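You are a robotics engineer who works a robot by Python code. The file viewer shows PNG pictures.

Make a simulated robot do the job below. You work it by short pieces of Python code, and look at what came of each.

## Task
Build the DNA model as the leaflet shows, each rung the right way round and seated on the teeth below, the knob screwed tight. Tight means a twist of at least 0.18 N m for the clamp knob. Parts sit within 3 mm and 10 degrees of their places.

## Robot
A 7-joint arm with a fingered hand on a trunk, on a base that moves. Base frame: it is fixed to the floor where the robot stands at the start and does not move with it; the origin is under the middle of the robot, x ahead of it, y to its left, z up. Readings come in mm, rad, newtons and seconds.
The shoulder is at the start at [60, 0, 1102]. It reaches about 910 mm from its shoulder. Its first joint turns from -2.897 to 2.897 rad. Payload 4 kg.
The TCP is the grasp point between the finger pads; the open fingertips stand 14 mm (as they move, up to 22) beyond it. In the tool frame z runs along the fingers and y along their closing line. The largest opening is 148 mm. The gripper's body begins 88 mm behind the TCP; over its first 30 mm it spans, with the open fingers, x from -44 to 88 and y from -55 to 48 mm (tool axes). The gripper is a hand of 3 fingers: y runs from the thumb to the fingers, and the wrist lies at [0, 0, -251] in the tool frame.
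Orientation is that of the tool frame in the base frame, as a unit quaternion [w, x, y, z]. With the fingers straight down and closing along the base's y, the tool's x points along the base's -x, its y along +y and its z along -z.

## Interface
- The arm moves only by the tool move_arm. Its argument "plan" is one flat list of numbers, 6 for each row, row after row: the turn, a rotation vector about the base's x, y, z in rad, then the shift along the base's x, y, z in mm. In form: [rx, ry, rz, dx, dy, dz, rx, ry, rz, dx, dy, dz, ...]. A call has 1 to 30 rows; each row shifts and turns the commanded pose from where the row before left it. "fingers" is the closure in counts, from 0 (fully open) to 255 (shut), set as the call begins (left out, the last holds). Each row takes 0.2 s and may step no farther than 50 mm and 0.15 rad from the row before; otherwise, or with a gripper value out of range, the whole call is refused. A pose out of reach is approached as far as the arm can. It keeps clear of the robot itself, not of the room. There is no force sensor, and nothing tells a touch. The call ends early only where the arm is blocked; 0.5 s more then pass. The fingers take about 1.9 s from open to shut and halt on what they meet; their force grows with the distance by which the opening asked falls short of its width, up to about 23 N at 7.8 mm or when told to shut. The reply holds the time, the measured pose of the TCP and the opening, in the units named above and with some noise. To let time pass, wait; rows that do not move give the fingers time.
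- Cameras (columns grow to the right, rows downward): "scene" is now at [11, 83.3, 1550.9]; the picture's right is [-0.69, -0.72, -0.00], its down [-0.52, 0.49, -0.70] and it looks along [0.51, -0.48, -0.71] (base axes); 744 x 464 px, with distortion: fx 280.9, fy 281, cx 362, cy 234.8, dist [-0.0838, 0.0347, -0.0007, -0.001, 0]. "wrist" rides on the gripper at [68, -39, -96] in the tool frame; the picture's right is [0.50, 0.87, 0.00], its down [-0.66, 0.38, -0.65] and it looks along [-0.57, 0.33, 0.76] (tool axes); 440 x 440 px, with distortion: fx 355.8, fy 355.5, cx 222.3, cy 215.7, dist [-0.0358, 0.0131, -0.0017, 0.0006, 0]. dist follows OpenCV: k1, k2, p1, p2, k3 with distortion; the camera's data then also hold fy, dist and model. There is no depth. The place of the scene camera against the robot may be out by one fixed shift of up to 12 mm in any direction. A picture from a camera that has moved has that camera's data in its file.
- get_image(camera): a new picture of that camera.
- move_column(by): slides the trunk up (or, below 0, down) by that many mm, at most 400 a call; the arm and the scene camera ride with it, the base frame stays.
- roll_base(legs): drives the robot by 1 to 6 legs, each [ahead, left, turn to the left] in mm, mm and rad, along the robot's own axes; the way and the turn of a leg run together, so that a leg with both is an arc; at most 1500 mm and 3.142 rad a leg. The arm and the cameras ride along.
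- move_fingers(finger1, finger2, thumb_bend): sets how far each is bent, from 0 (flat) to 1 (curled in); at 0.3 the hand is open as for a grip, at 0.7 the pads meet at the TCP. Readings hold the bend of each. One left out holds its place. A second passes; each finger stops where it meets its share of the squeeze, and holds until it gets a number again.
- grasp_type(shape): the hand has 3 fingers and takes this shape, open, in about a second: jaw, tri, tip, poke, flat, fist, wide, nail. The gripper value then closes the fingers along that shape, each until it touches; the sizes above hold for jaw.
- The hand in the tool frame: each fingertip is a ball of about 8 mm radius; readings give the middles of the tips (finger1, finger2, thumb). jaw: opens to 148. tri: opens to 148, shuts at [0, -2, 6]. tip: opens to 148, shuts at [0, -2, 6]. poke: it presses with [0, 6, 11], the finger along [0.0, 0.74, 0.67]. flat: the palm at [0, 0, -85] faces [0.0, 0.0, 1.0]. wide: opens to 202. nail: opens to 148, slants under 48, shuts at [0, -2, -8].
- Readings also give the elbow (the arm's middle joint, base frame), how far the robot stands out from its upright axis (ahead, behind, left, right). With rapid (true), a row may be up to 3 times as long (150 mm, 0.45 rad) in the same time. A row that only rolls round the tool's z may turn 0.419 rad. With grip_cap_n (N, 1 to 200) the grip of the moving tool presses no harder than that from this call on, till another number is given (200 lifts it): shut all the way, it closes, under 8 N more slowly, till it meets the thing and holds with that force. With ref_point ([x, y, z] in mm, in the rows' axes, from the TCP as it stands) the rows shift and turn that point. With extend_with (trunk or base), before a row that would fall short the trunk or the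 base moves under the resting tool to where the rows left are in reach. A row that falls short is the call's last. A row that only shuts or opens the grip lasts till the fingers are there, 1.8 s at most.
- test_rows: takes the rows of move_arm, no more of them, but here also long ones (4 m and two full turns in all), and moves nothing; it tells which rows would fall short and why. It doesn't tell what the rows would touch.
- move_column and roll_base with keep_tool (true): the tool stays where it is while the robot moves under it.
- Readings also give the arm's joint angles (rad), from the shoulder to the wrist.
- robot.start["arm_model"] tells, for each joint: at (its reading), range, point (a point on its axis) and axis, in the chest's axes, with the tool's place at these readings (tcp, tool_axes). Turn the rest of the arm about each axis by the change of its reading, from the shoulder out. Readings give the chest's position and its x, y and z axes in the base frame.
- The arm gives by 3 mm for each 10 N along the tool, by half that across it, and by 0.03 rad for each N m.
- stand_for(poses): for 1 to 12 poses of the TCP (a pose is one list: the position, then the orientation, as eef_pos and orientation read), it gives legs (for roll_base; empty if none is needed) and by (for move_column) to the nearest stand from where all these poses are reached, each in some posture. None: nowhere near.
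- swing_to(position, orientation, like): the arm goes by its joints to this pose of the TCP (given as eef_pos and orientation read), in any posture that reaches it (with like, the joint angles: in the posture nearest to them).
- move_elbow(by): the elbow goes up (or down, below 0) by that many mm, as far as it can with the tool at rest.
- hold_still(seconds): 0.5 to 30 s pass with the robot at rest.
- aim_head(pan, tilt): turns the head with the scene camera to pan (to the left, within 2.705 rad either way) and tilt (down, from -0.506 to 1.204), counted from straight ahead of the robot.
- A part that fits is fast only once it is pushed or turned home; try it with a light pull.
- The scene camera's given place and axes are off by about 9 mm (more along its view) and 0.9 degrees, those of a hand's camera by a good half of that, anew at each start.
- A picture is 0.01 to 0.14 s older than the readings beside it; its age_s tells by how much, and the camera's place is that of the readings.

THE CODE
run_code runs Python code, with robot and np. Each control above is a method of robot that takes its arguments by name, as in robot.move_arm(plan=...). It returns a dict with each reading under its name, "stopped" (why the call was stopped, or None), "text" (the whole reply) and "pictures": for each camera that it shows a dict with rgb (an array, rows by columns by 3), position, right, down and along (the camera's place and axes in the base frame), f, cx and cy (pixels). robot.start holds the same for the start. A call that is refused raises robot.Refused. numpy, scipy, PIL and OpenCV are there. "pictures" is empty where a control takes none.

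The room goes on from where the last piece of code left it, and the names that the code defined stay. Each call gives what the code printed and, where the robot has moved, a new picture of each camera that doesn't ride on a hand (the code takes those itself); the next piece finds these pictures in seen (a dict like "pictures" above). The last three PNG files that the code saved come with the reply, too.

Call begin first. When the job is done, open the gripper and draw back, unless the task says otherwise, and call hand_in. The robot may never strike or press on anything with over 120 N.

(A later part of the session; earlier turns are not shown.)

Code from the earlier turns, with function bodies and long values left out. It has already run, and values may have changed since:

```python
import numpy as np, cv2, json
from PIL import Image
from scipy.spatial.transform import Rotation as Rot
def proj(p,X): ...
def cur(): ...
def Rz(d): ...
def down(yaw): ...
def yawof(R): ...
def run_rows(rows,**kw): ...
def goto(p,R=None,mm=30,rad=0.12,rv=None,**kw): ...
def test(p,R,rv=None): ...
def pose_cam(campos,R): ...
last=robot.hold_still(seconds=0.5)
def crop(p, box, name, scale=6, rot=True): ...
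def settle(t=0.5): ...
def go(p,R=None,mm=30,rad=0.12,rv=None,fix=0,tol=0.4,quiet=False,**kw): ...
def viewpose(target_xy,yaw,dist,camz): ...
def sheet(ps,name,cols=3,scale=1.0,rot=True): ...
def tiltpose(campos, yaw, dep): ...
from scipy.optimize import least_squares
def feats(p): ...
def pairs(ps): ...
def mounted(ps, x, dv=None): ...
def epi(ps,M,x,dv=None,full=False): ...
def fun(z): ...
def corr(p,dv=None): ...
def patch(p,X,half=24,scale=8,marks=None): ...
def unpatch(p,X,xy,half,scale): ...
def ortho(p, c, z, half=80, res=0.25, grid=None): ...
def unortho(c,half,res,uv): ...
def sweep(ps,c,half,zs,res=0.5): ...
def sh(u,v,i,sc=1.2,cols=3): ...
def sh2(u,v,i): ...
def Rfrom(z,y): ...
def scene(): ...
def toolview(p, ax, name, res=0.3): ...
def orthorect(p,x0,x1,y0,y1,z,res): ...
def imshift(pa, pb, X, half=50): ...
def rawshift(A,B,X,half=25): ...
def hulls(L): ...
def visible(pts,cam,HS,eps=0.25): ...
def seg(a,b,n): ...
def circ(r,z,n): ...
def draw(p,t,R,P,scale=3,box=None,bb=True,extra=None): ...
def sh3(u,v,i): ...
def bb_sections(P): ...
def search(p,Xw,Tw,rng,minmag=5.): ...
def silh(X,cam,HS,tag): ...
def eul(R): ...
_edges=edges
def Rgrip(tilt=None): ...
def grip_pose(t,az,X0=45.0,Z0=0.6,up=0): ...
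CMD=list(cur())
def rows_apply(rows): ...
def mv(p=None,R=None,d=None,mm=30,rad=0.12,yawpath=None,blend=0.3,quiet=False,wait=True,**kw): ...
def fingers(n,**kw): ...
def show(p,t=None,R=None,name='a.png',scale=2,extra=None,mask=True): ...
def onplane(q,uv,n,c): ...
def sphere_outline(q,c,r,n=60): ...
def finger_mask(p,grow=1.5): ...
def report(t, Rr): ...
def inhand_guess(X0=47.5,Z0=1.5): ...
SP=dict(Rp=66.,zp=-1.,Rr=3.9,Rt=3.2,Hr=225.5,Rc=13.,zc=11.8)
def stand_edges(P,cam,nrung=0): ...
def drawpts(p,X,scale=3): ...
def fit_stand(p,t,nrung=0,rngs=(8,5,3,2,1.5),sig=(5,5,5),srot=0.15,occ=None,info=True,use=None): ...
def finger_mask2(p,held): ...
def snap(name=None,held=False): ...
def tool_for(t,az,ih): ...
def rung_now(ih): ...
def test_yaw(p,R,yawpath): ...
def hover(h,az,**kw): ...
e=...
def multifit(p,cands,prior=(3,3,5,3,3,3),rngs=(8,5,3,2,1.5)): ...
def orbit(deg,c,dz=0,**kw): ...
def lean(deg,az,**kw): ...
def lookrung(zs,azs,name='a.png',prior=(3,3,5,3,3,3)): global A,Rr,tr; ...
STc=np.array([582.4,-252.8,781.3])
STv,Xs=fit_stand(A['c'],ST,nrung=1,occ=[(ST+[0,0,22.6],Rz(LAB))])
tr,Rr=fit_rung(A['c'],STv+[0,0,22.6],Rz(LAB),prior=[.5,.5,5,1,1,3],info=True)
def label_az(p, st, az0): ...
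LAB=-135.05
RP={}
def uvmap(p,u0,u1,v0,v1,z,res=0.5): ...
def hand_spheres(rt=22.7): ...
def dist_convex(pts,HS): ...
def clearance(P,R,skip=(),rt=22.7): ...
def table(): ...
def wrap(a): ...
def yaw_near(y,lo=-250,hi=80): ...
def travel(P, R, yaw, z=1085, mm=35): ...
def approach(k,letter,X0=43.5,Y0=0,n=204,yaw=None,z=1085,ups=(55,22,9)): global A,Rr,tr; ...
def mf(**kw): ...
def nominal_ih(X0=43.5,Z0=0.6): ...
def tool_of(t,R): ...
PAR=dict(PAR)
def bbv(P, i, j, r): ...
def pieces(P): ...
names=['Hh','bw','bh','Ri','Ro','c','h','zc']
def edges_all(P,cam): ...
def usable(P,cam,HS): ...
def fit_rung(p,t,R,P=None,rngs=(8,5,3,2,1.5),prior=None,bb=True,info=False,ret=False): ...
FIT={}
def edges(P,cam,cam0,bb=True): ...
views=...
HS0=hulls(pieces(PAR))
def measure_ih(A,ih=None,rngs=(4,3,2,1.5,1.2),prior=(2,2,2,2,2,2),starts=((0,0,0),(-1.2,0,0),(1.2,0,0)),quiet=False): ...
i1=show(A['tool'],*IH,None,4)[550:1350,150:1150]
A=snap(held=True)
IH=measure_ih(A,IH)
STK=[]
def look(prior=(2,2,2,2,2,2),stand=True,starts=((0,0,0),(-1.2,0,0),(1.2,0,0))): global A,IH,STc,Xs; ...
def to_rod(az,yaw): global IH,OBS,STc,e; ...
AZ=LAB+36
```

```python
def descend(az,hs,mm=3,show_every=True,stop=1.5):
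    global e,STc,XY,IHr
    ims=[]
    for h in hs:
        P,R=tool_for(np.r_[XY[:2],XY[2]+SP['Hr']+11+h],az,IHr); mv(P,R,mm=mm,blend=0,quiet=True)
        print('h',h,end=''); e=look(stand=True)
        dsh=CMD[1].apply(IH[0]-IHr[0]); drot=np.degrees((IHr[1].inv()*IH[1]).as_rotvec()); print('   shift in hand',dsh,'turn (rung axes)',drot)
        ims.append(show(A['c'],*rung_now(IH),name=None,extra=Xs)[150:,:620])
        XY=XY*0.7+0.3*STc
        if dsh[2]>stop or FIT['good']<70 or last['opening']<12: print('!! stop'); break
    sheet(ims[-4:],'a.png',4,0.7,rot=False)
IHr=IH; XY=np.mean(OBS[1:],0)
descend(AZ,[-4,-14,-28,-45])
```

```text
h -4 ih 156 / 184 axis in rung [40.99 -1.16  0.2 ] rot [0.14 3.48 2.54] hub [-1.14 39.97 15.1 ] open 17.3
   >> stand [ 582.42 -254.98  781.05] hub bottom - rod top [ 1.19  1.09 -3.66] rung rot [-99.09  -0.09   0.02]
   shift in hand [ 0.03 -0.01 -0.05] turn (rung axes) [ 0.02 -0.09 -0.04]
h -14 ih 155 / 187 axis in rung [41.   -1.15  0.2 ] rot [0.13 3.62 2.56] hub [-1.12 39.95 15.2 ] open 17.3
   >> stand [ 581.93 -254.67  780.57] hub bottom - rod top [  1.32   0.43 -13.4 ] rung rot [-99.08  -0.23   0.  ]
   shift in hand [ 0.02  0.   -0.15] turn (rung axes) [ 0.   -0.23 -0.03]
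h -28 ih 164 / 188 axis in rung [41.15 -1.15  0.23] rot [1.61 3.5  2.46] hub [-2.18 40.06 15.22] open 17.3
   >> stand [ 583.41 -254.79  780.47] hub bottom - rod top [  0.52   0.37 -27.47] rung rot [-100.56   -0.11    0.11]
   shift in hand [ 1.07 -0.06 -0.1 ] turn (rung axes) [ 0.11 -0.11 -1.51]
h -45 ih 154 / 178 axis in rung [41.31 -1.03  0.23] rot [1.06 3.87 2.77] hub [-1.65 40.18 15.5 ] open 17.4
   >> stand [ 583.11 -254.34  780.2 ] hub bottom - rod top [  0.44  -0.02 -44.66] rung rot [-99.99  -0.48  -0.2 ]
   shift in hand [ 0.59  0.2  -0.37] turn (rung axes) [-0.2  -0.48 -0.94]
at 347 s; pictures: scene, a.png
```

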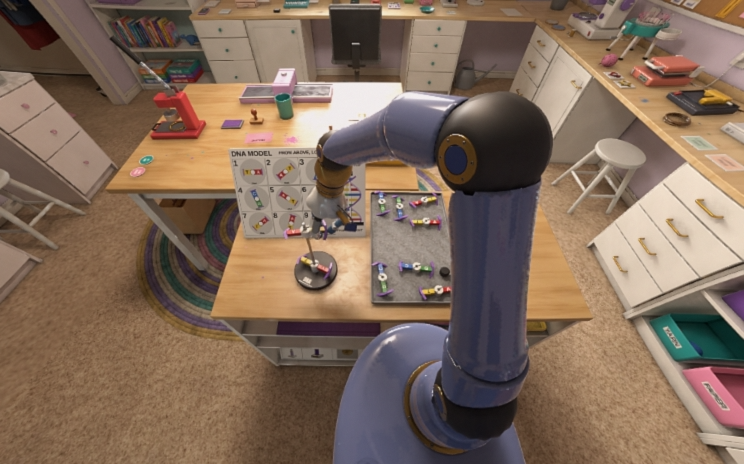

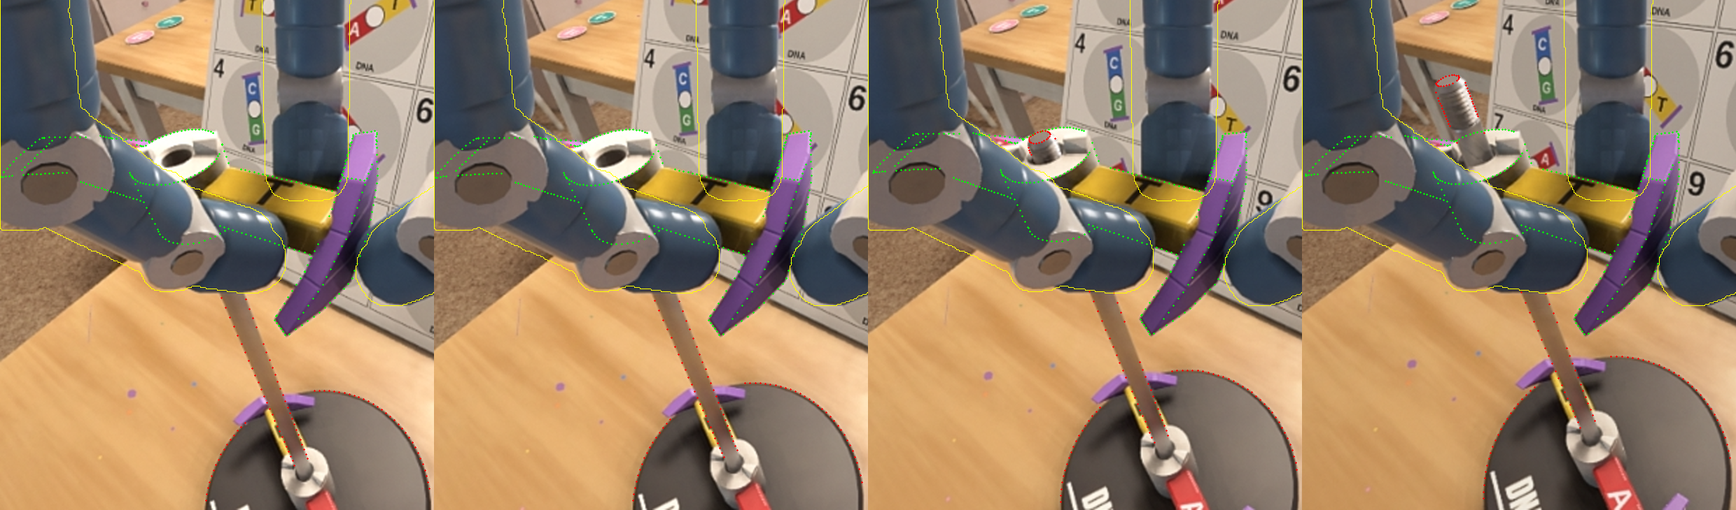

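```python
descend(AZ,[-65,-85,-105,-125,-145,-165,-183])
```

```text
h -65 ih 151 / 182 axis in rung [41.65 -1.02  0.24] rot [0.92 3.42 2.54] hub [-1.57 40.59 15.26] open 17.3
   >> stand [ 582.68 -254.46  780.4 ] hub bottom - rod top [  0.91   0.57 -64.75] rung rot [-99.87  -0.03   0.03]
   shift in hand [ 0.55  0.56 -0.05] turn (rung axes) [ 0.02 -0.03 -0.82]
h -85 ih 67 / 106 axis in rung [41.73 -0.3  -1.24] rot [1.41 3.49 1.3 ] hub [-1.3  40.98 13.84] open 16.5
   >> stand [ 582.01 -253.8   780.24] hub bottom - rod top [  1.39  -0.01 -83.22] rung rot [-100.43   -0.07    1.26]
   shift in hand [0.23 0.69 1.41] turn (rung axes) [ 1.26 -0.09 -1.38]
!! stop
at 352 s; pictures: scene, a.png
```

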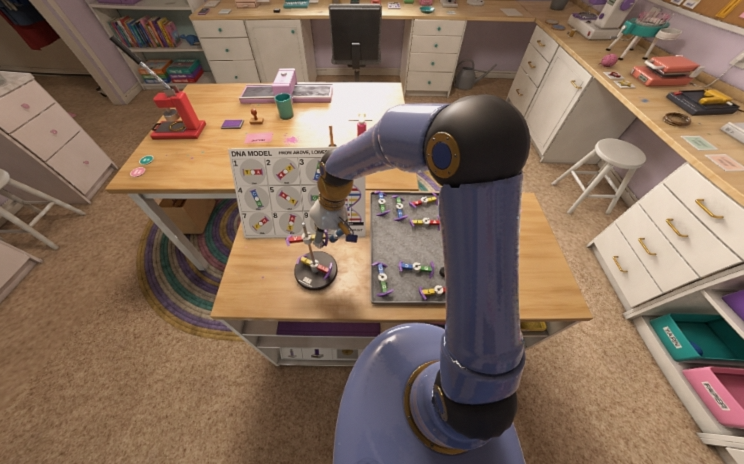

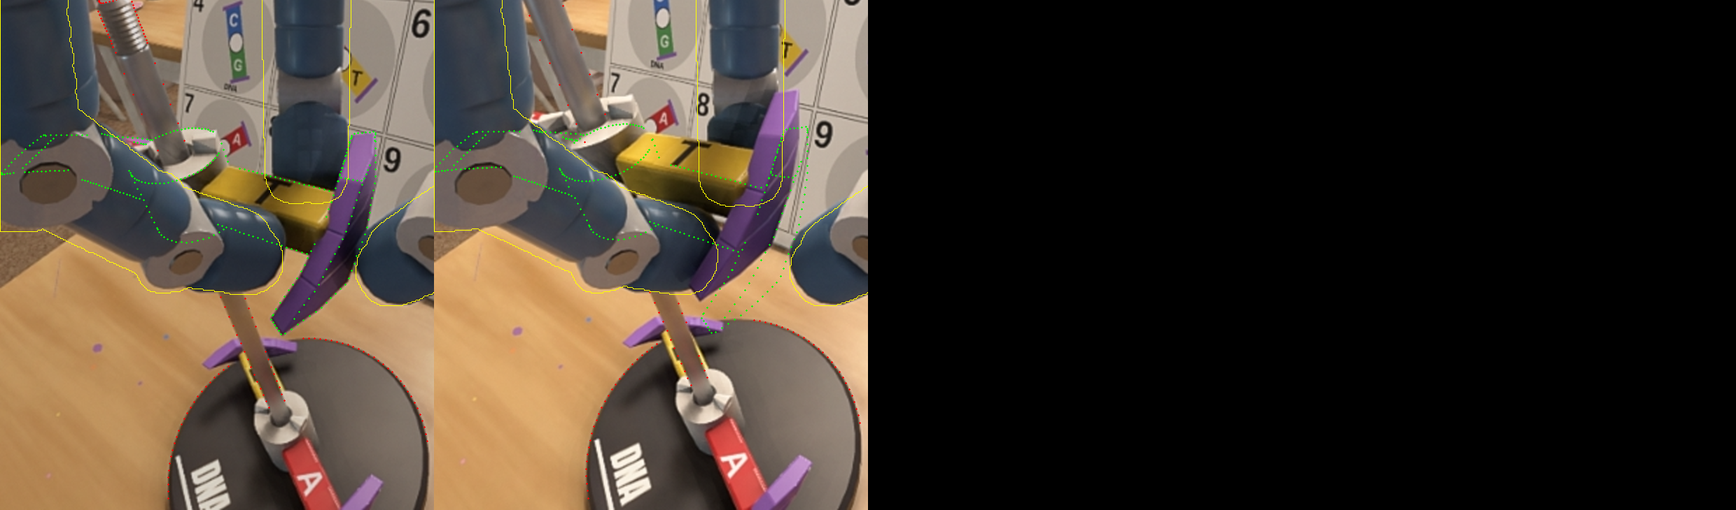

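```python
def refind(dzs=(0,4,8,11,14,17,20,23),das=(-5,0,5)):
    global A,IH
    A=snap(held=True); cands=[]
    t0,R0=tool_of(np.r_[XY[:2],rung_now(IHr)[0][2]],rung_now(IHr)[1]); upv=CMD[1].inv().apply([0,0,1])
    for dz in dzs:
        for da in das: cands.append((t0+upv*dz,R0*Rz(da)))
    best=None
    for t,R in cands:
        t1,R1=fit_rung(A['tool'],t,R,prior=(2,2,4,2,2,2),rngs=(6,4,2,1.5))
        if best is None or FIT['good']>best[0]: best=(FIT['good'],FIT['n'],t1,R1)
    IH=best[2:]; t,R=rung_now(IH); print('refind',best[:2],'rung',t,eul(R),'axis in rung',IH[1].inv().apply(np.array([0,0,6])-IH[0]),last['fingertips'])
refind(dzs=(8,11,14,17)); show(A['tool'],*IH);
```

```text
refind (136, 175) rung [ 583.58 -252.58  942.62] [-100.22   -2.15    0.28] axis in rung [ 42.55  -0.69 -11.83] [[14.0, 6.6, 5.1], [-12.9, 6.0, 4.3], [0.5, -21.9, 7.5]]
at 352 s; pictures: a.png
```

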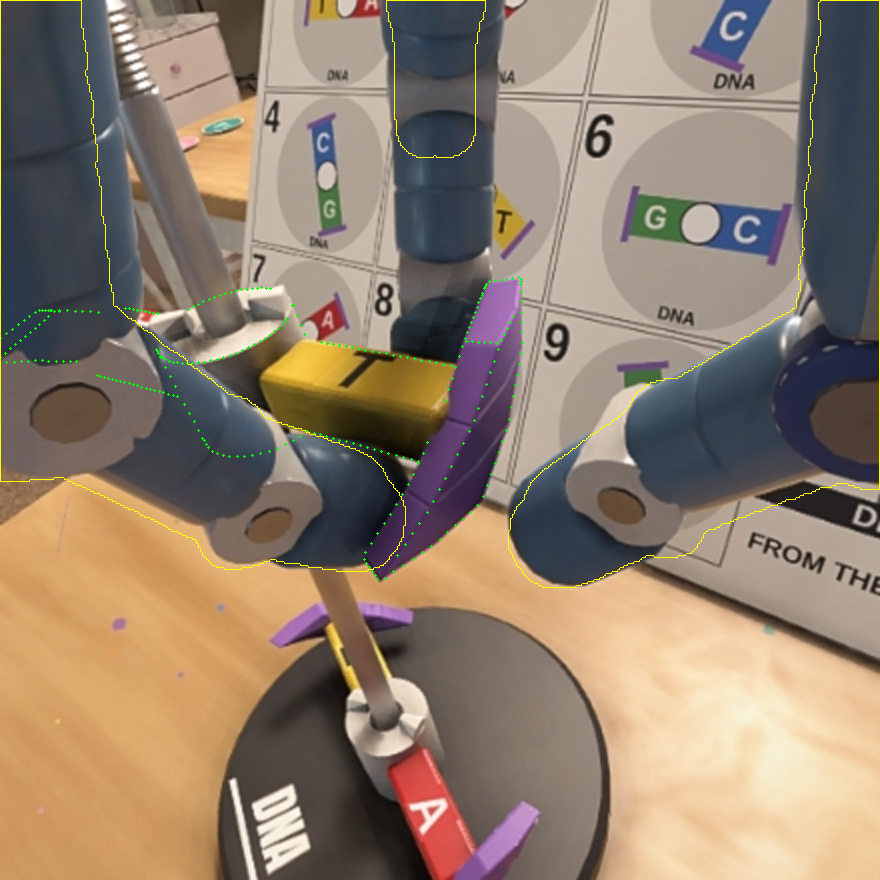

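```python
def lower(az,hs,mm=4):
    global e,STc,XY
    ims=[]
    for h in hs:
        P,R=tool_for(np.r_[XY[:2],XY[2]+SP['Hr']+11+h],az,IHr); mv(P,R,mm=mm,blend=0,quiet=True)
        print('h',h,end=''); e=look(stand=True,prior=(2,2,3,2,2,2))
        ims.append(show(A['c'],*rung_now(IH),name=None,extra=Xs)[150:,:620])
        XY=XY*0.7+0.3*STc
        if FIT['good']<90: print('!! lost'); break
    sheet(ims[-4:],'a.png',4,0.7,rot=False)
lower(AZ,[-110,-140,-165,-188])
```

```text
h -110 ih 150 / 181 axis in rung [ 42.83  -0.69 -11.71] rot [1.5  3.88 3.18] hub [-2.3  44.32  4.24] open 16.5
   >> stand [ 581.96 -254.18  780.97] hub bottom - rod top [  1.53   1.64 -98.93] rung rot [-100.41   -0.51   -0.6 ]
h -140 ih 134 / 157 axis in rung [ 41.7    0.69 -13.95] rot [1.93 7.1  5.12] hub [-1.49 43.92  4.26] open 16.5
   >> stand [ 581.03 -253.85  779.89] hub bottom - rod top [   0.94    0.52 -127.83] rung rot [-100.56   -3.78   -2.43]
h -165 ih 81 / 116 axis in rung [ 41.08   0.86 -16.61] rot [1.43 9.95 6.41] hub [-1.2  44.24  3.7 ] open 15.9
   >> stand [ 580.98 -253.82  779.65] hub bottom - rod top [  -0.04    0.35 -152.14] rung rot [-99.71  -6.63  -3.7 ]
!! lost
at 359 s; pictures: scene, a.png
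```

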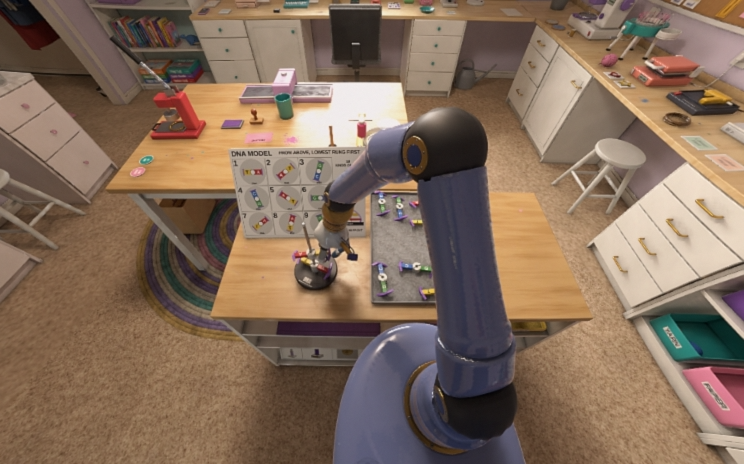

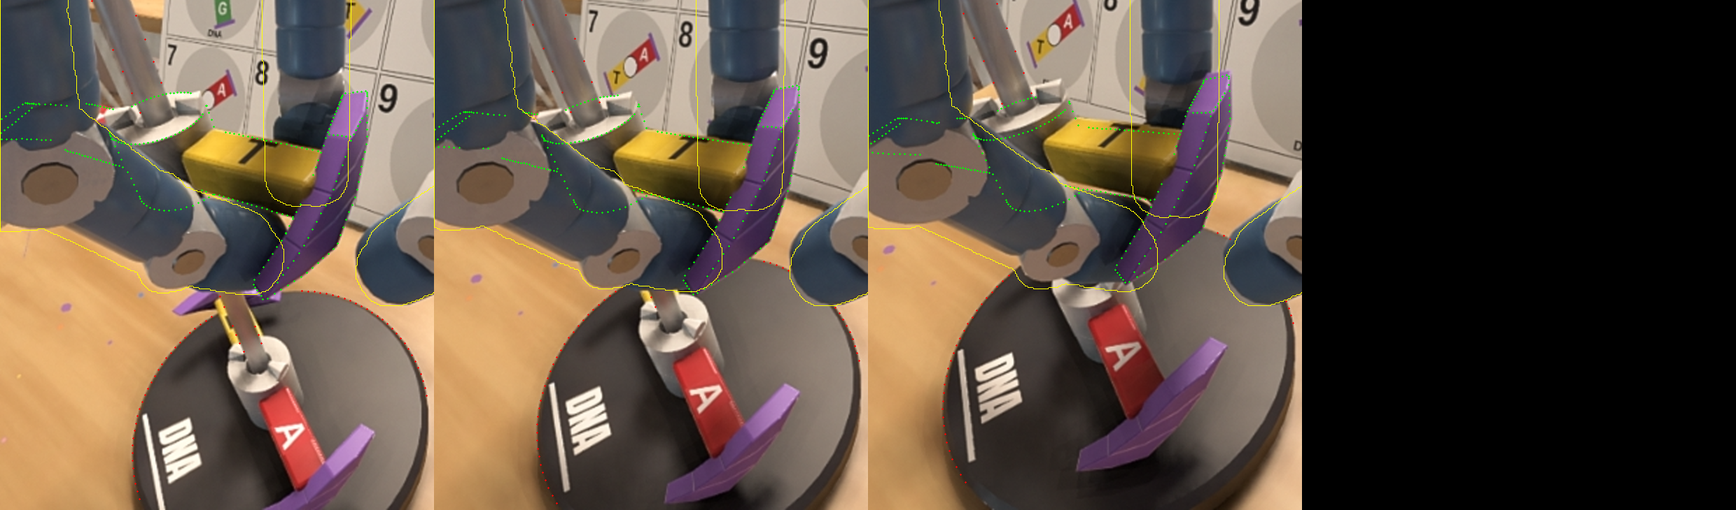

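```python
mf(finger1=0.655,finger2=0.655,thumb_bend=0.615)
refind(dzs=(0,4,8,11,14,17),das=(-4,2)); show(A['tool'],*IH);
```

```text
bend [0.65, 0.65, 0.61] [[13.9, 8.7, 6.1], [-15.1, 8.6, 6.3], [0.1, -25.0, 6.2]]
refind (138, 172) rung [ 582.2  -252.65  859.89] [-98.79  -4.05  -1.44] axis in rung [ 41.82  -1.03 -10.71] [[13.9, 8.7, 6.1], [-15.1, 8.6, 6.3], [0.1, -25.0, 6.2]]
at 360 s; pictures: scene, a.png
```

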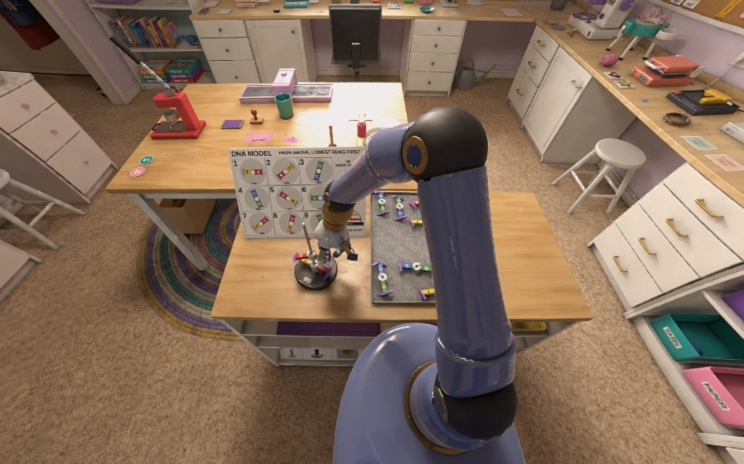

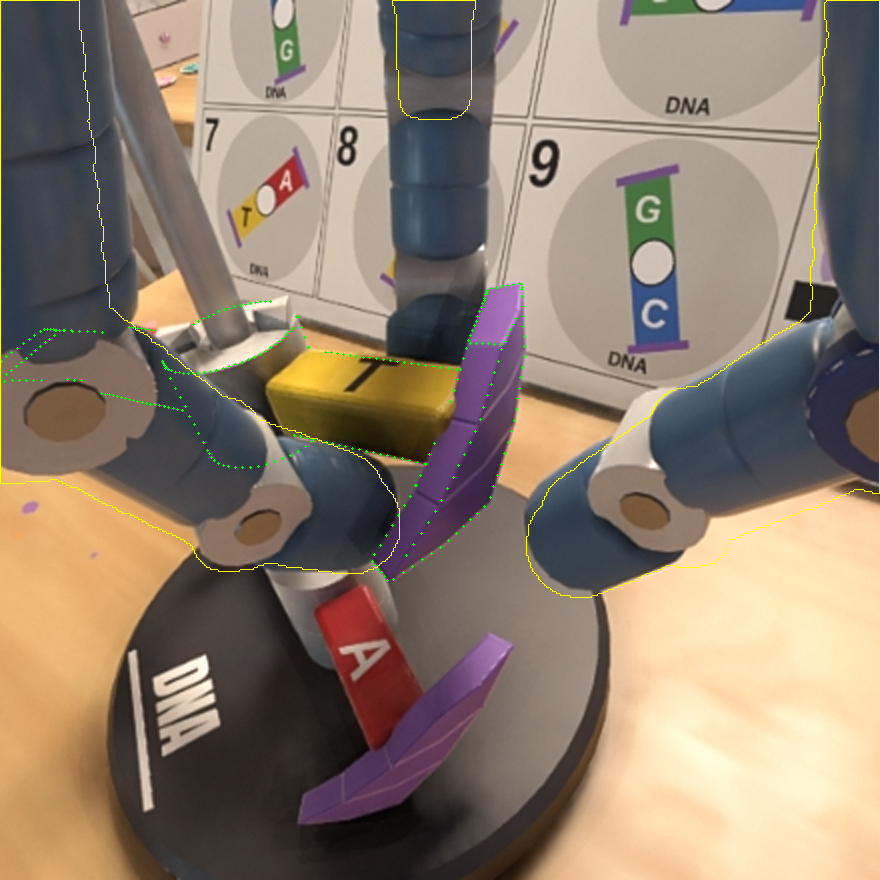

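```python
lower(AZ,[-188,-200],mm=3)
i1=show(A['c'],*rung_now(IH),name=None)
mf(finger1=0.62,finger2=0.62)
i2=lookrung((823,827),(AZ-3,AZ+3),name=None)
sheet([i1,i2],'a.png',2,0.8,rot=False); print(STc)
```

```text
h -188 ih 152 / 184 axis in rung [41.32 -0.57 -9.31] rot [2.38 7.37 4.04] hub [-2.56 42.18  8.87] open 21.7
   >> stand [ 581.76 -254.51  779.28] hub bottom - rod top [   0.82    0.4  -180.48] rung rot [-101.15   -4.04   -1.31]
h -200 ih 154 / 189 axis in rung [41.99 -0.34 -8.24] rot [2.9  3.31 3.15] hub [-2.78 42.69  7.02] open 21.7
   >> stand [ 582.56 -254.23  780.78] hub bottom - rod top [   0.48    0.79 -192.37] rung rot [-101.82    0.05   -0.59]
bend [0.62, 0.62, 0.61] [[19.9, 11.1, 6.0], [-19.8, 10.6, 6.0], [0.1, -25.0, 6.2]]
 best 166 of 222 [ 583.18 -253.55  824.87] [-102.05    0.24   -0.17]
 rung [ 583.18 -253.55  824.87] [-102.05    0.24   -0.17] hand in rung frame [41.94 -0.28 -8.  ] rot [3.11 3.14 2.72]
[ 582.56 -254.23  780.78]
at 366 s; pictures: scene, a.png
```

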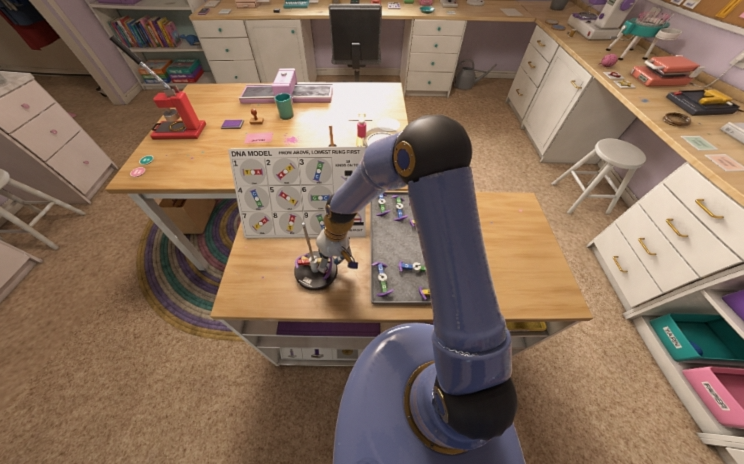

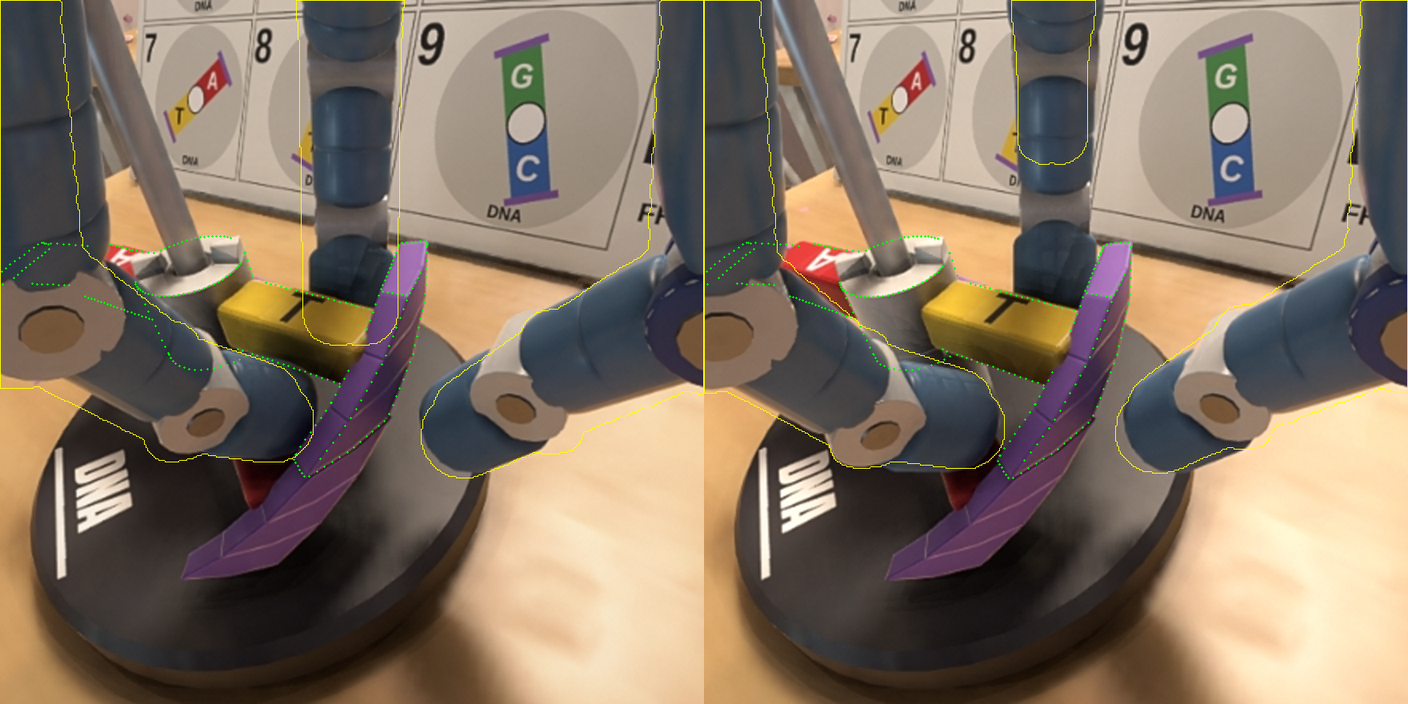

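```python
STK.append((44.1,-102.0)); del RP['r5']
def retreat(az):
    mv(d=[0,0,32],mm=5,quiet=True,blend=0,wait=False)
    mv(d=Rz(az).apply([15,0,40]),mm=12,quiet=True,blend=0,wait=False)
    mv([CMD[0][0],CMD[0][1],max(1085,CMD[0][2])],mm=25)
def grab():
    global IH,A
    IH=tool_of(tr,Rr)
    mf(finger1=0.675,finger2=0.675); mf(thumb_bend=0.7)
    t,R=IH; A=snap(held=True); IH=measure_ih(A,(t+R.apply([1.2,0,0]),R)); i1=show(A['tool'],*IH,None)
    mv(d=[0,0,30],mm=6,quiet=True); A=snap(held=True); IH=measure_ih(A,IH)
    sheet([i1,show(A['tool'],*IH,None)],'b.png',2,0.8,rot=False)
retreat(AZ)
approach('r2','C')
```

```text
at [ 569.8 -309.4 1084.2] err [-1.51  1.11 -0.8 ] rot [ 0.13 -0.14 -0.19] q [-0.091, 0.272, 0.442, 1.712, 0.082, 1.058, -1.23] open 26.1
fingers 204 29.7 [[19.7, 10.7, 5.8], [-20.0, 11.2, 6.1], [0.6, -22.5, 5.8]]
at [ 517.1 -517.4 1085.6] err [ 1.94 -0.13  0.6 ] rot [ 0.16 -0.08  0.2 ] q [-0.194, 0.192, -0.028, 1.777, -0.15, 1.225, 1.948] open 29.7
at [ 514.9 -518.6  835.8] err [-0.26 -1.33 -1.13] rot [ 0.05 -0.06  0.2 ] q [-0.234, 0.628, -0.079, 2.026, -0.194, 0.545, 2.066] open 29.7
 fit n 154 med 0.14 inl 0.92 rung [ 492.83 -555.49  775.58] [64.3   0.33  0.26] hand in rung frame [42.47 -3.4  55.34] rot [-0.05 -0.35 -0.27]
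 fit n 173 med 0.23 inl 0.91 rung [ 492.89 -554.9   775.52] [64.25  0.12  0.04] hand in rung frame [42.9  -0.15 22.86] rot [ 0.04 -0.12 -0.04]
 fit n 207 med 0.22 inl 0.87 rung [ 492.61 -555.54  775.38] [64.22  0.17 -0.16] hand in rung frame [43.95 -0.06  9.99] rot [ 0.03 -0.17  0.16]
 fit n 204 med 0.21 inl 0.85 rung [ 494.08 -555.39  774.81] [64.12  0.14 -0.25] hand in rung frame [42.91  1.31  1.45] rot [ 0.1  -0.14  0.25]
 fit n 207 med 0.22 inl 0.86 rung [ 494.16 -555.36  774.65] [64.56  0.2  -0.26] hand in rung frame [43.2   0.21  1.27] rot [-0.44 -0.2   0.26]
at 387 s; pictures: scene, a.png
```

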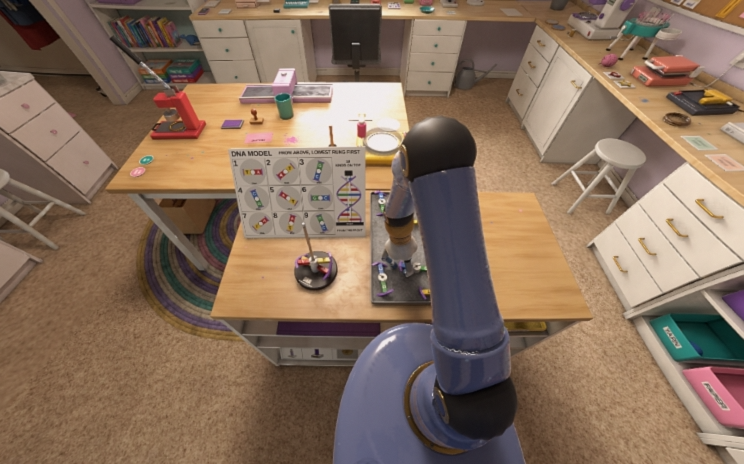

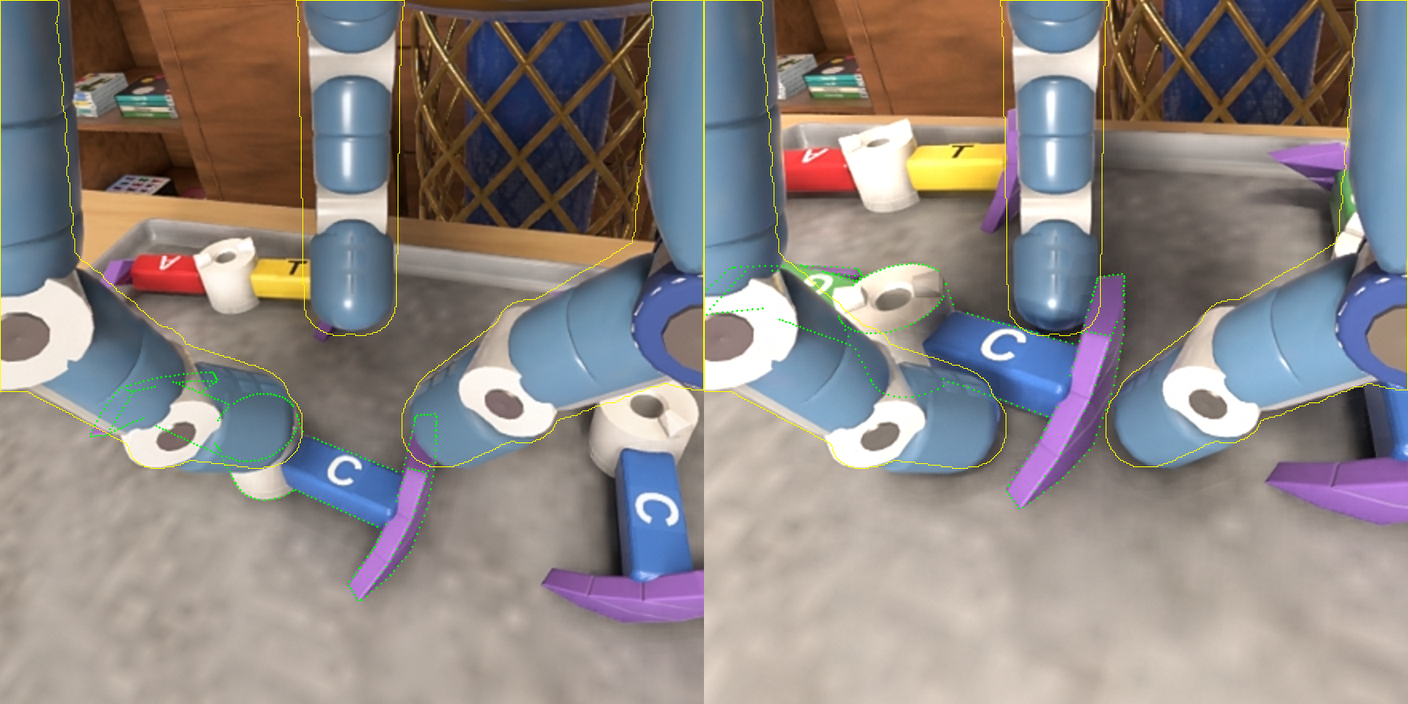

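```python
def to_rod(az,yaw=None):
    global IH,STc,OBS,e,A,IHr,XY
    yaw=yaw_near(az+90) if yaw is None else yaw
    OBS=[]; STc=np.array([582.5,-253.3,780.8])
    P,R=tool_for([STc[0],STc[1],1090],az,IH); travel(P,R,yaw,z=1080,mm=28)
    A=snap(held=True); IH=measure_ih(A,IH)
    STc,_=fit_stand(A['c'],STc,nrung=len(STK),occ=[rung_now(IH)]+[(STc+[0,0,z],Rz(a)) for z,a in STK]); OBS.append(STc)
    ims=[]
    for h in [62,25,6]:
        hover(h,az,mm=12,quiet=True); e=look(); ims.append(show(A['c'],*rung_now(IH),name=None,extra=Xs)[250:,:600])
        STc=np.mean(OBS,0)*0.5+0.5*STc
    Image.fromarray(np.hstack(ims)).save('a.png'); XY=np.mean(OBS[1:],0); IHr=IH; print('mean stand',XY)
grab()
assert FIT['good']>90
AZ=wrap(LAB+252); to_rod(AZ)
```

```text
bend [0.66, 0.66, 0.62] [[12.8, 6.4, 6.1], [-14.0, 7.8, 7.0], [0.3, -23.2, 6.8]]
bend [0.66, 0.66, 0.67] [[12.6, 7.5, 7.4], [-12.5, 8.5, 7.0], [0.0, -18.0, 7.6]]
 ih 141 / 176 axis in rung [43.99 -1.62  2.15] rot [-2.52 -3.17 -0.13] hub [ 0.32 43.57 12.61] open 14.1
 ih 144 / 171 axis in rung [44.11 -1.19  1.87] rot [-2.14 -2.85 -1.44] hub [ 0.47 43.66 12.6 ] open 14.0
at [ 568.6 -213.4 1094.8] err [ 5.44 -0.48 -3.03] rot [ 0.3   0.14 -0.15] q [-0.62, 0.429, 0.26, 1.419, -0.22, 1.302, 1.768] open 11.9
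 ih 134 / 175 axis in rung [47.13 -1.55  2.29] rot [-1.68 -3.83 -0.41] hub [-0.16 46.76 12.52] open 11.9
 stand top [ 577.75 -252.73 1010.49] tilt [-0.1 -0.1] {'cap': (11, 0.16), 'capn': (3, 0.12), 'plate': (51, 0.08), 'rod': (56, 0.22), 'tip': (6, 0.11)}
 ih 140 / 176 axis in rung [47.14 -1.56  2.29] rot [-1.71 -3.84 -0.48] hub [-0.14 46.77 12.52] open 11.9
   >> stand [ 578.55 -252.19  784.36] hub bottom - rod top [-0.79 -0.55 62.56] rung rot [116.99   0.     0.07]
 ih 135 / 172 axis in rung [47.29 -1.61  2.4 ] rot [-1.73 -3.86 -0.54] hub [-0.17 46.91 12.63] open 11.8
   >> stand [ 578.68 -253.    785.77] hub bottom - rod top [-0.3   0.52 23.64] rung rot [116.97   0.02   0.06]
 ih 132 / 176 axis in rung [47.33 -1.58  2.39] rot [-1.72 -3.84 -0.6 ] hub [-0.15 46.95 12.63] open 11.8
   >> stand [ 578.82 -252.59  785.51] hub bottom - rod top [-0.3  -0.26  5.88] rung rot [116.94  -0.02   0.06]
mean stand [ 578.69 -252.59  785.21]
at 402 s; pictures: scene, b.png, a.png
```

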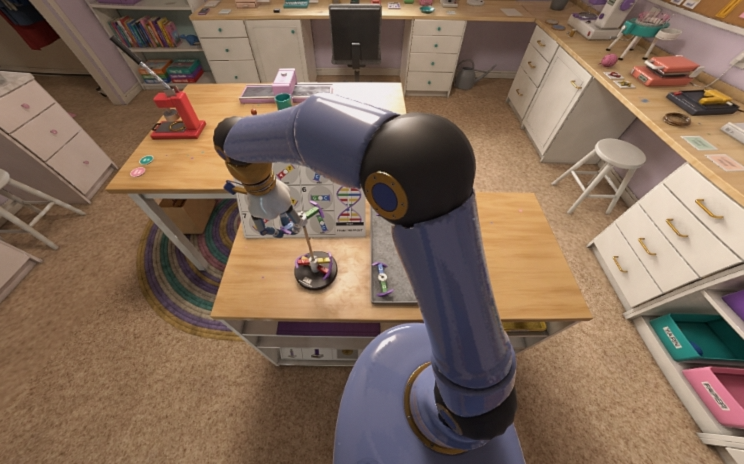

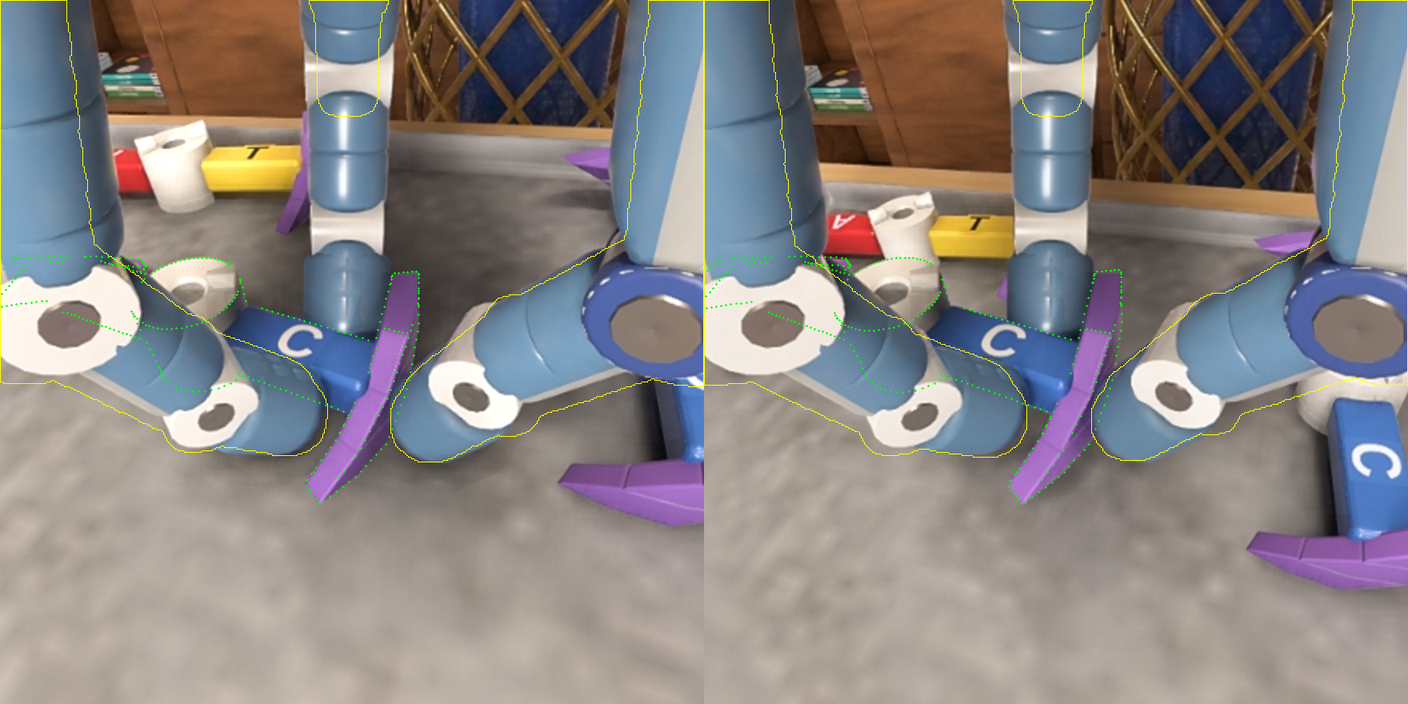

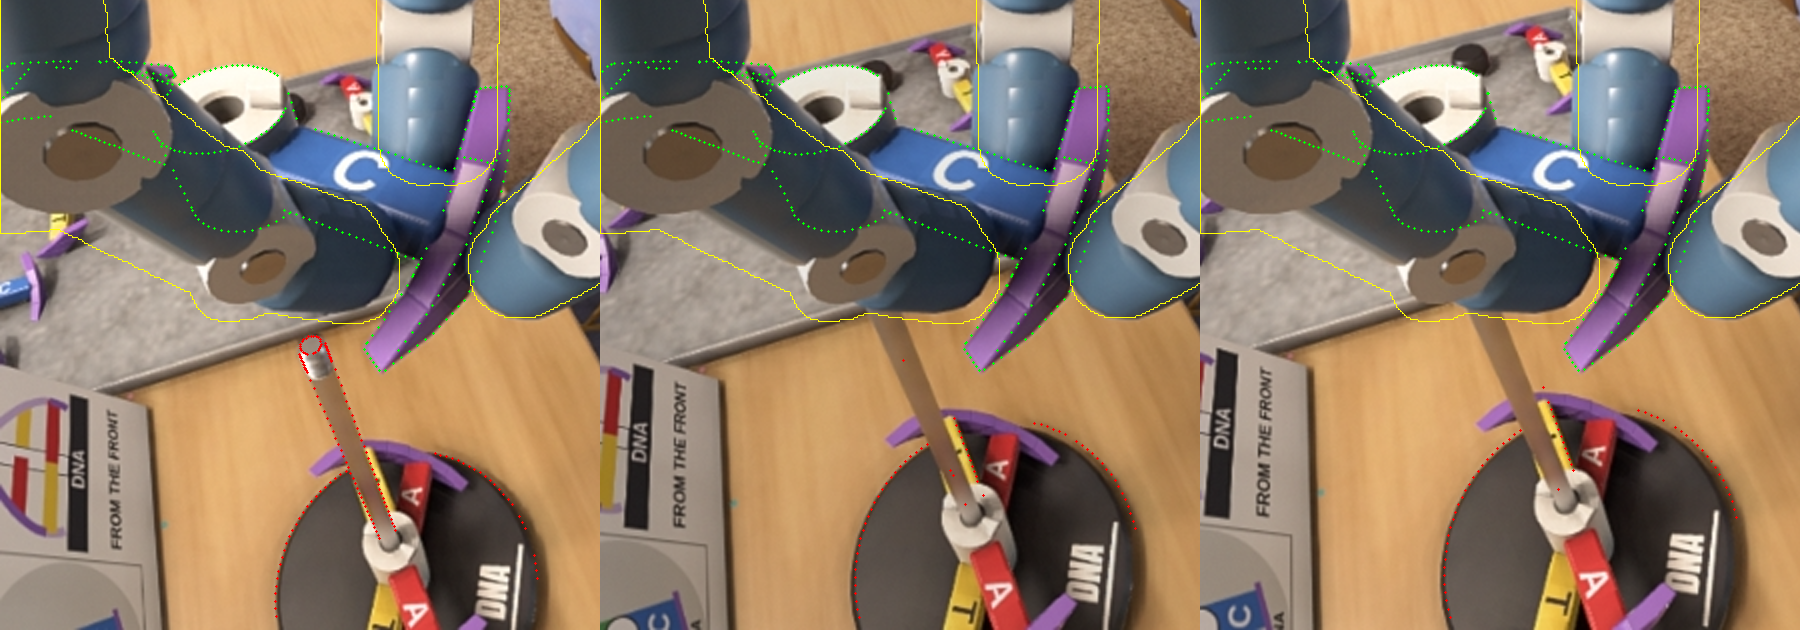

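```python
settle(); print(cur()[0],CMD[0],cur()[0]-CMD[0],np.degrees((cur()[1]*CMD[1].inv()).as_rotvec()),last['chest position'],last['trunk travel left (down, up)'])
A=snap(held=True); IH=measure_ih(A,IH)
occ=lambda s:[rung_now(IH)]+[(s+[0,0,z],Rz(a)) for z,a in STK]
s0=np.array([582.5,-253.3,780.8])-(cur()[0]-CMD[0])
s1,Xs=fit_stand(A['c'],s0,nrung=2,occ=occ(s0),rngs=(10,7,5,3,2,1.5),srot=0.25)
s2,_=fit_stand(A['c'],STc,nrung=2,occ=occ(s0),rngs=(10,7,5,3,2,1.5),srot=0.25)
print(s0,s1,s2)
show(A['c'],*rung_now(IH),extra=Xs,scale=3);
```

```text
[ 557.4 -207.5 1037.1] [ 558.23 -209.48 1036.34] [-0.83  1.98  0.76] [-0.01 -0.09 -0.17] [65.9, -415.9, 1101.9] [-537.0, 53.0]
 ih 133 / 175 axis in rung [47.33 -1.59  2.4 ] rot [-1.72 -3.85 -0.59] hub [-0.16 46.95 12.64] open 11.8
 stand top [ 582.35 -252.53 1008.2 ] tilt [0.01 0.14] {'plate': (50, 0.08), 'rod': (50, 0.07)}
 stand top [ 582.37 -252.4  1008.36] tilt [-0.    0.13] {'plate': (50, 0.08), 'rod': (50, 0.07)}
[ 583.33 -255.28  780.04] [ 582.35 -252.53  782.63] [ 582.37 -252.4   782.79]
at 403 s; pictures: scene, a.png
```

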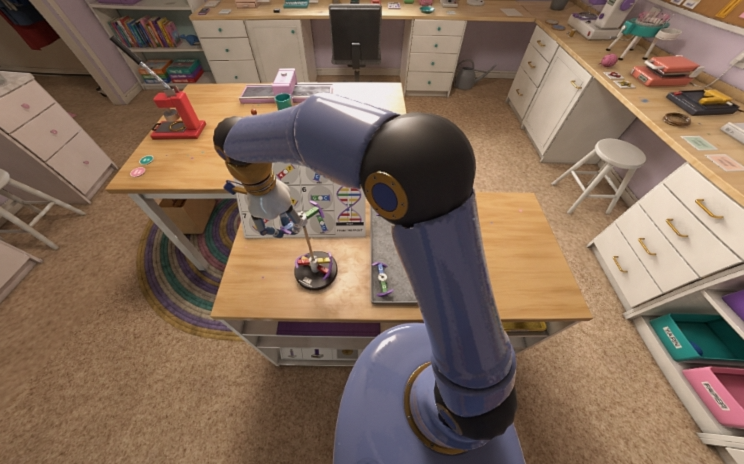

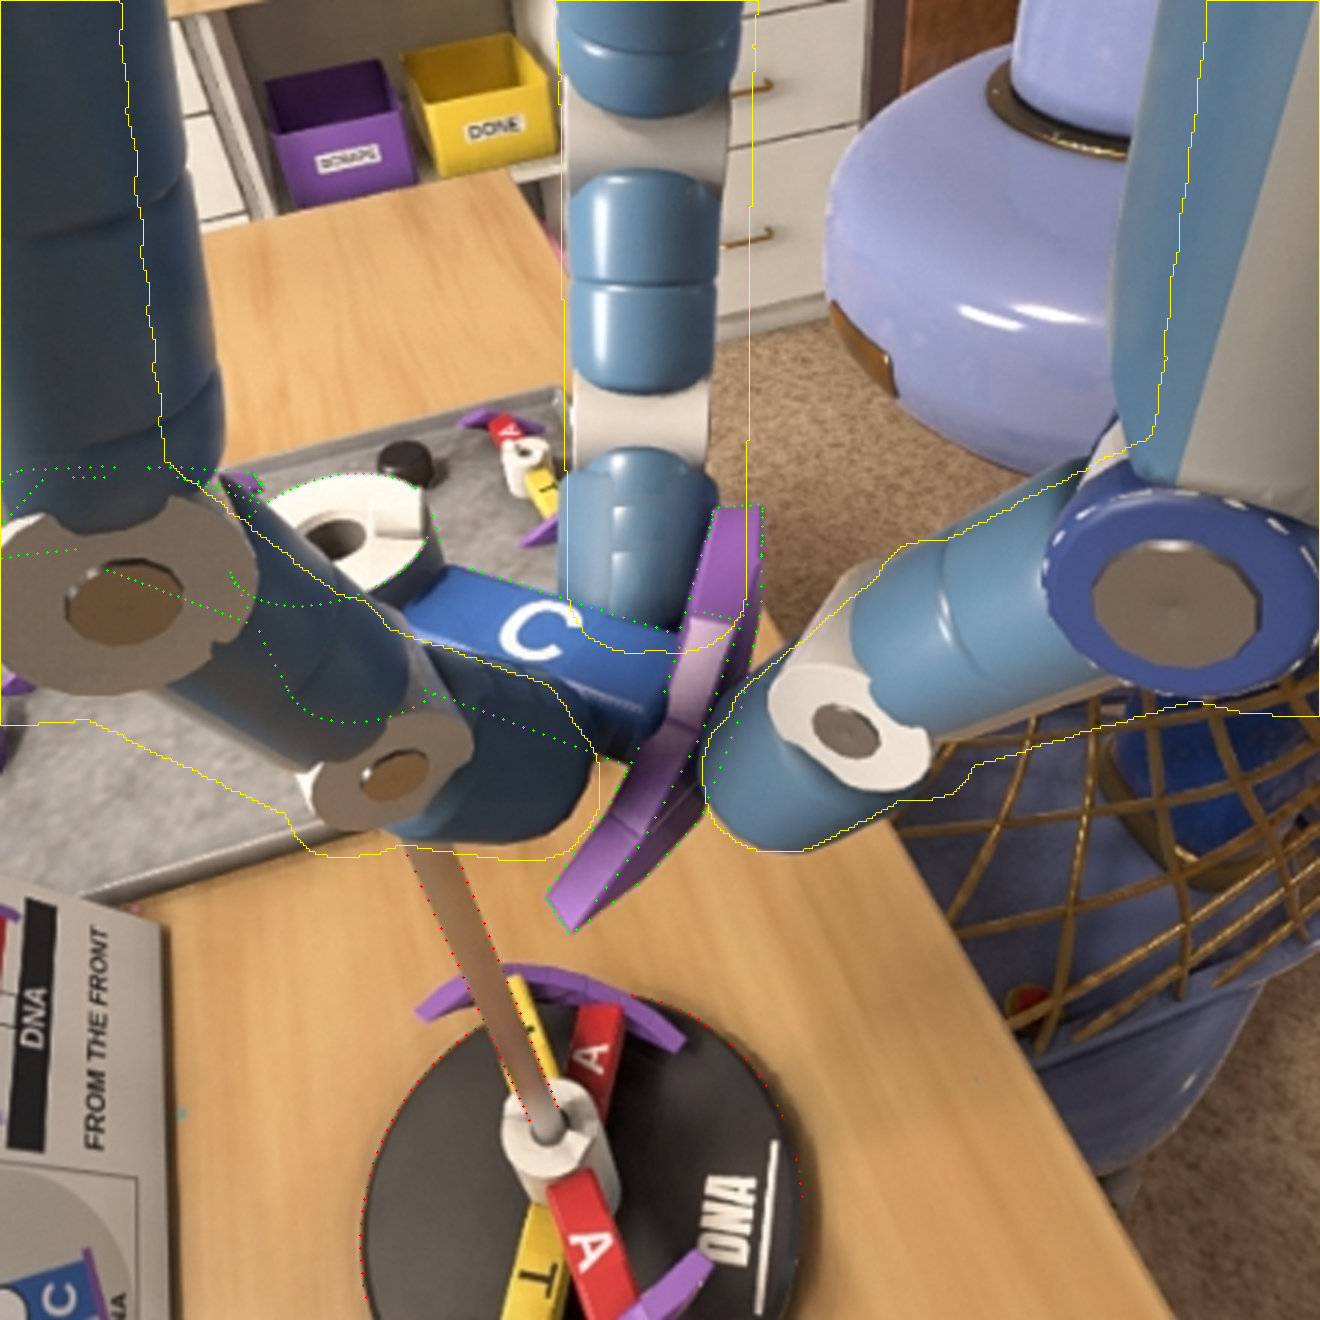

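```python
ST0=np.array([582.4,-253.2,781.0])
def stand_fit(A,s0,occ_extra,sig=(2.5,2.5,2),quiet=True):
    best=None
    for s in (s0,ST0):
        occ=occ_extra+[(s+[0,0,z],Rz(a)) for z,a in STK]
        s1,X=fit_stand(A['c'],s,nrung=len(STK),occ=occ,rngs=(8,5,3,2,1.5),sig=sig,srot=0.2,info=False)
        sc=len(X)
        if best is None or sc>best[0]: best=(sc,s1,X)
    return best
def look(prior=(2,2,2,2,2,2),stand=True,starts=((0,0,0),(-1.2,0,0),(1.2,0,0))):
    global IH,STc,A,Xs,NS
    A=snap(held=True); IH=measure_ih(A,IH,prior=prior,starts=starts)
    tr,Rr=rung_now(IH)
    NS,s,Xs=stand_fit(A,STc,[(tr,Rr)])
    if NS>=25: OBS.append(s); STc=s
    b=tr+Rr.apply([0,0,-11]); e=b-(STc+[0,0,SP['Hr']])
    print('   >> stand',NS,STc,'hub bottom - rod top',e,'rot',eul(Rr))
    return e
def calm():
    for i in range(6):
        p=cur()[0]; settle()
        if np.linalg.norm(cur()[0]-p)<0.3: break
def line_up(az):
    global XY,IHr,STc,e,OBS
    OBS=[]; ims=[]
    for i,h in enumerate([62,25,6,6,6]):
        hover(h,az,mm=12 if i<3 else 3,quiet=True); calm(); e=look(); ims.append(show(A['c'],*rung_now(IH),name=None,extra=Xs)[250:,:600])
        STc=np.mean(OBS,0)*0.5+0.5*STc
        if i>=2 and np.hypot(*e[:2])<1.2: break
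    Image.fromarray(np.hstack([ims[0],ims[-1]])).save('c.png'); XY=np.mean(OBS,0); IHr=IH; print('mean stand',XY)
def to_rod(az,yaw=None):
    global IH,STc,A
    yaw=yaw_near(az+90) if yaw is None else yaw
    STc=ST0.copy()
    P,R=tool_for([STc[0],STc[1],1090],az,IH); travel(P,R,yaw,z=1080,mm=28); calm()
    A=snap(held=True); IH=measure_ih(A,IH); line_up(az)
STc=s1.copy(); line_up(AZ)
if np.hypot(*e[:2])<1.3: descend(AZ,[-4,-14,-28,-45])
```

```text
ih 141 / 174 axis in rung [47.42 -1.6   2.3 ] rot [-1.7  -3.61 -0.46] hub [-0.18 47.02 12.74] open 12.1
   >> stand 159 [ 582.34 -251.88  783.14] hub bottom - rod top [ 0.02 -0.67 61.39] rot [116.92  -0.24  -0.14]
 ih 139 / 173 axis in rung [47.46 -1.53  2.21] rot [-1.68 -3.44 -0.36] hub [-0.13 47.05 12.8 ] open 12.0
   >> stand 106 [ 582.82 -250.94  782.18] hub bottom - rod top [-0.42 -0.91 25.91] rot [116.93  -0.17  -0.11]
 ih 131 / 172 axis in rung [47.54 -1.55  2.31] rot [-1.71 -3.55 -0.54] hub [-0.13 47.13 12.81] open 12.0
   >> stand 101 [ 581.58 -251.09  783.31] hub bottom - rod top [ 1.14 -0.2   5.1 ] rot [116.99   0.1    0.18]
mean stand [ 582.25 -251.3   782.88]
h -4 ih 140 / 178 axis in rung [47.65 -1.49  2.25] rot [-1.26 -3.8  -0.86] hub [-0.43 47.27 12.55] open 11.8
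   >> stand 97 [ 581.03 -251.38  782.62] hub bottom - rod top [ 0.95 -0.23 -3.46] rot [116.52   0.25   0.33]
   shift in hand [-0.22 -0.23  0.28] turn (rung axes) [ 0.33  0.25 -0.43]
!! stop
at 411 s; pictures: scene, c.png, a.png
```

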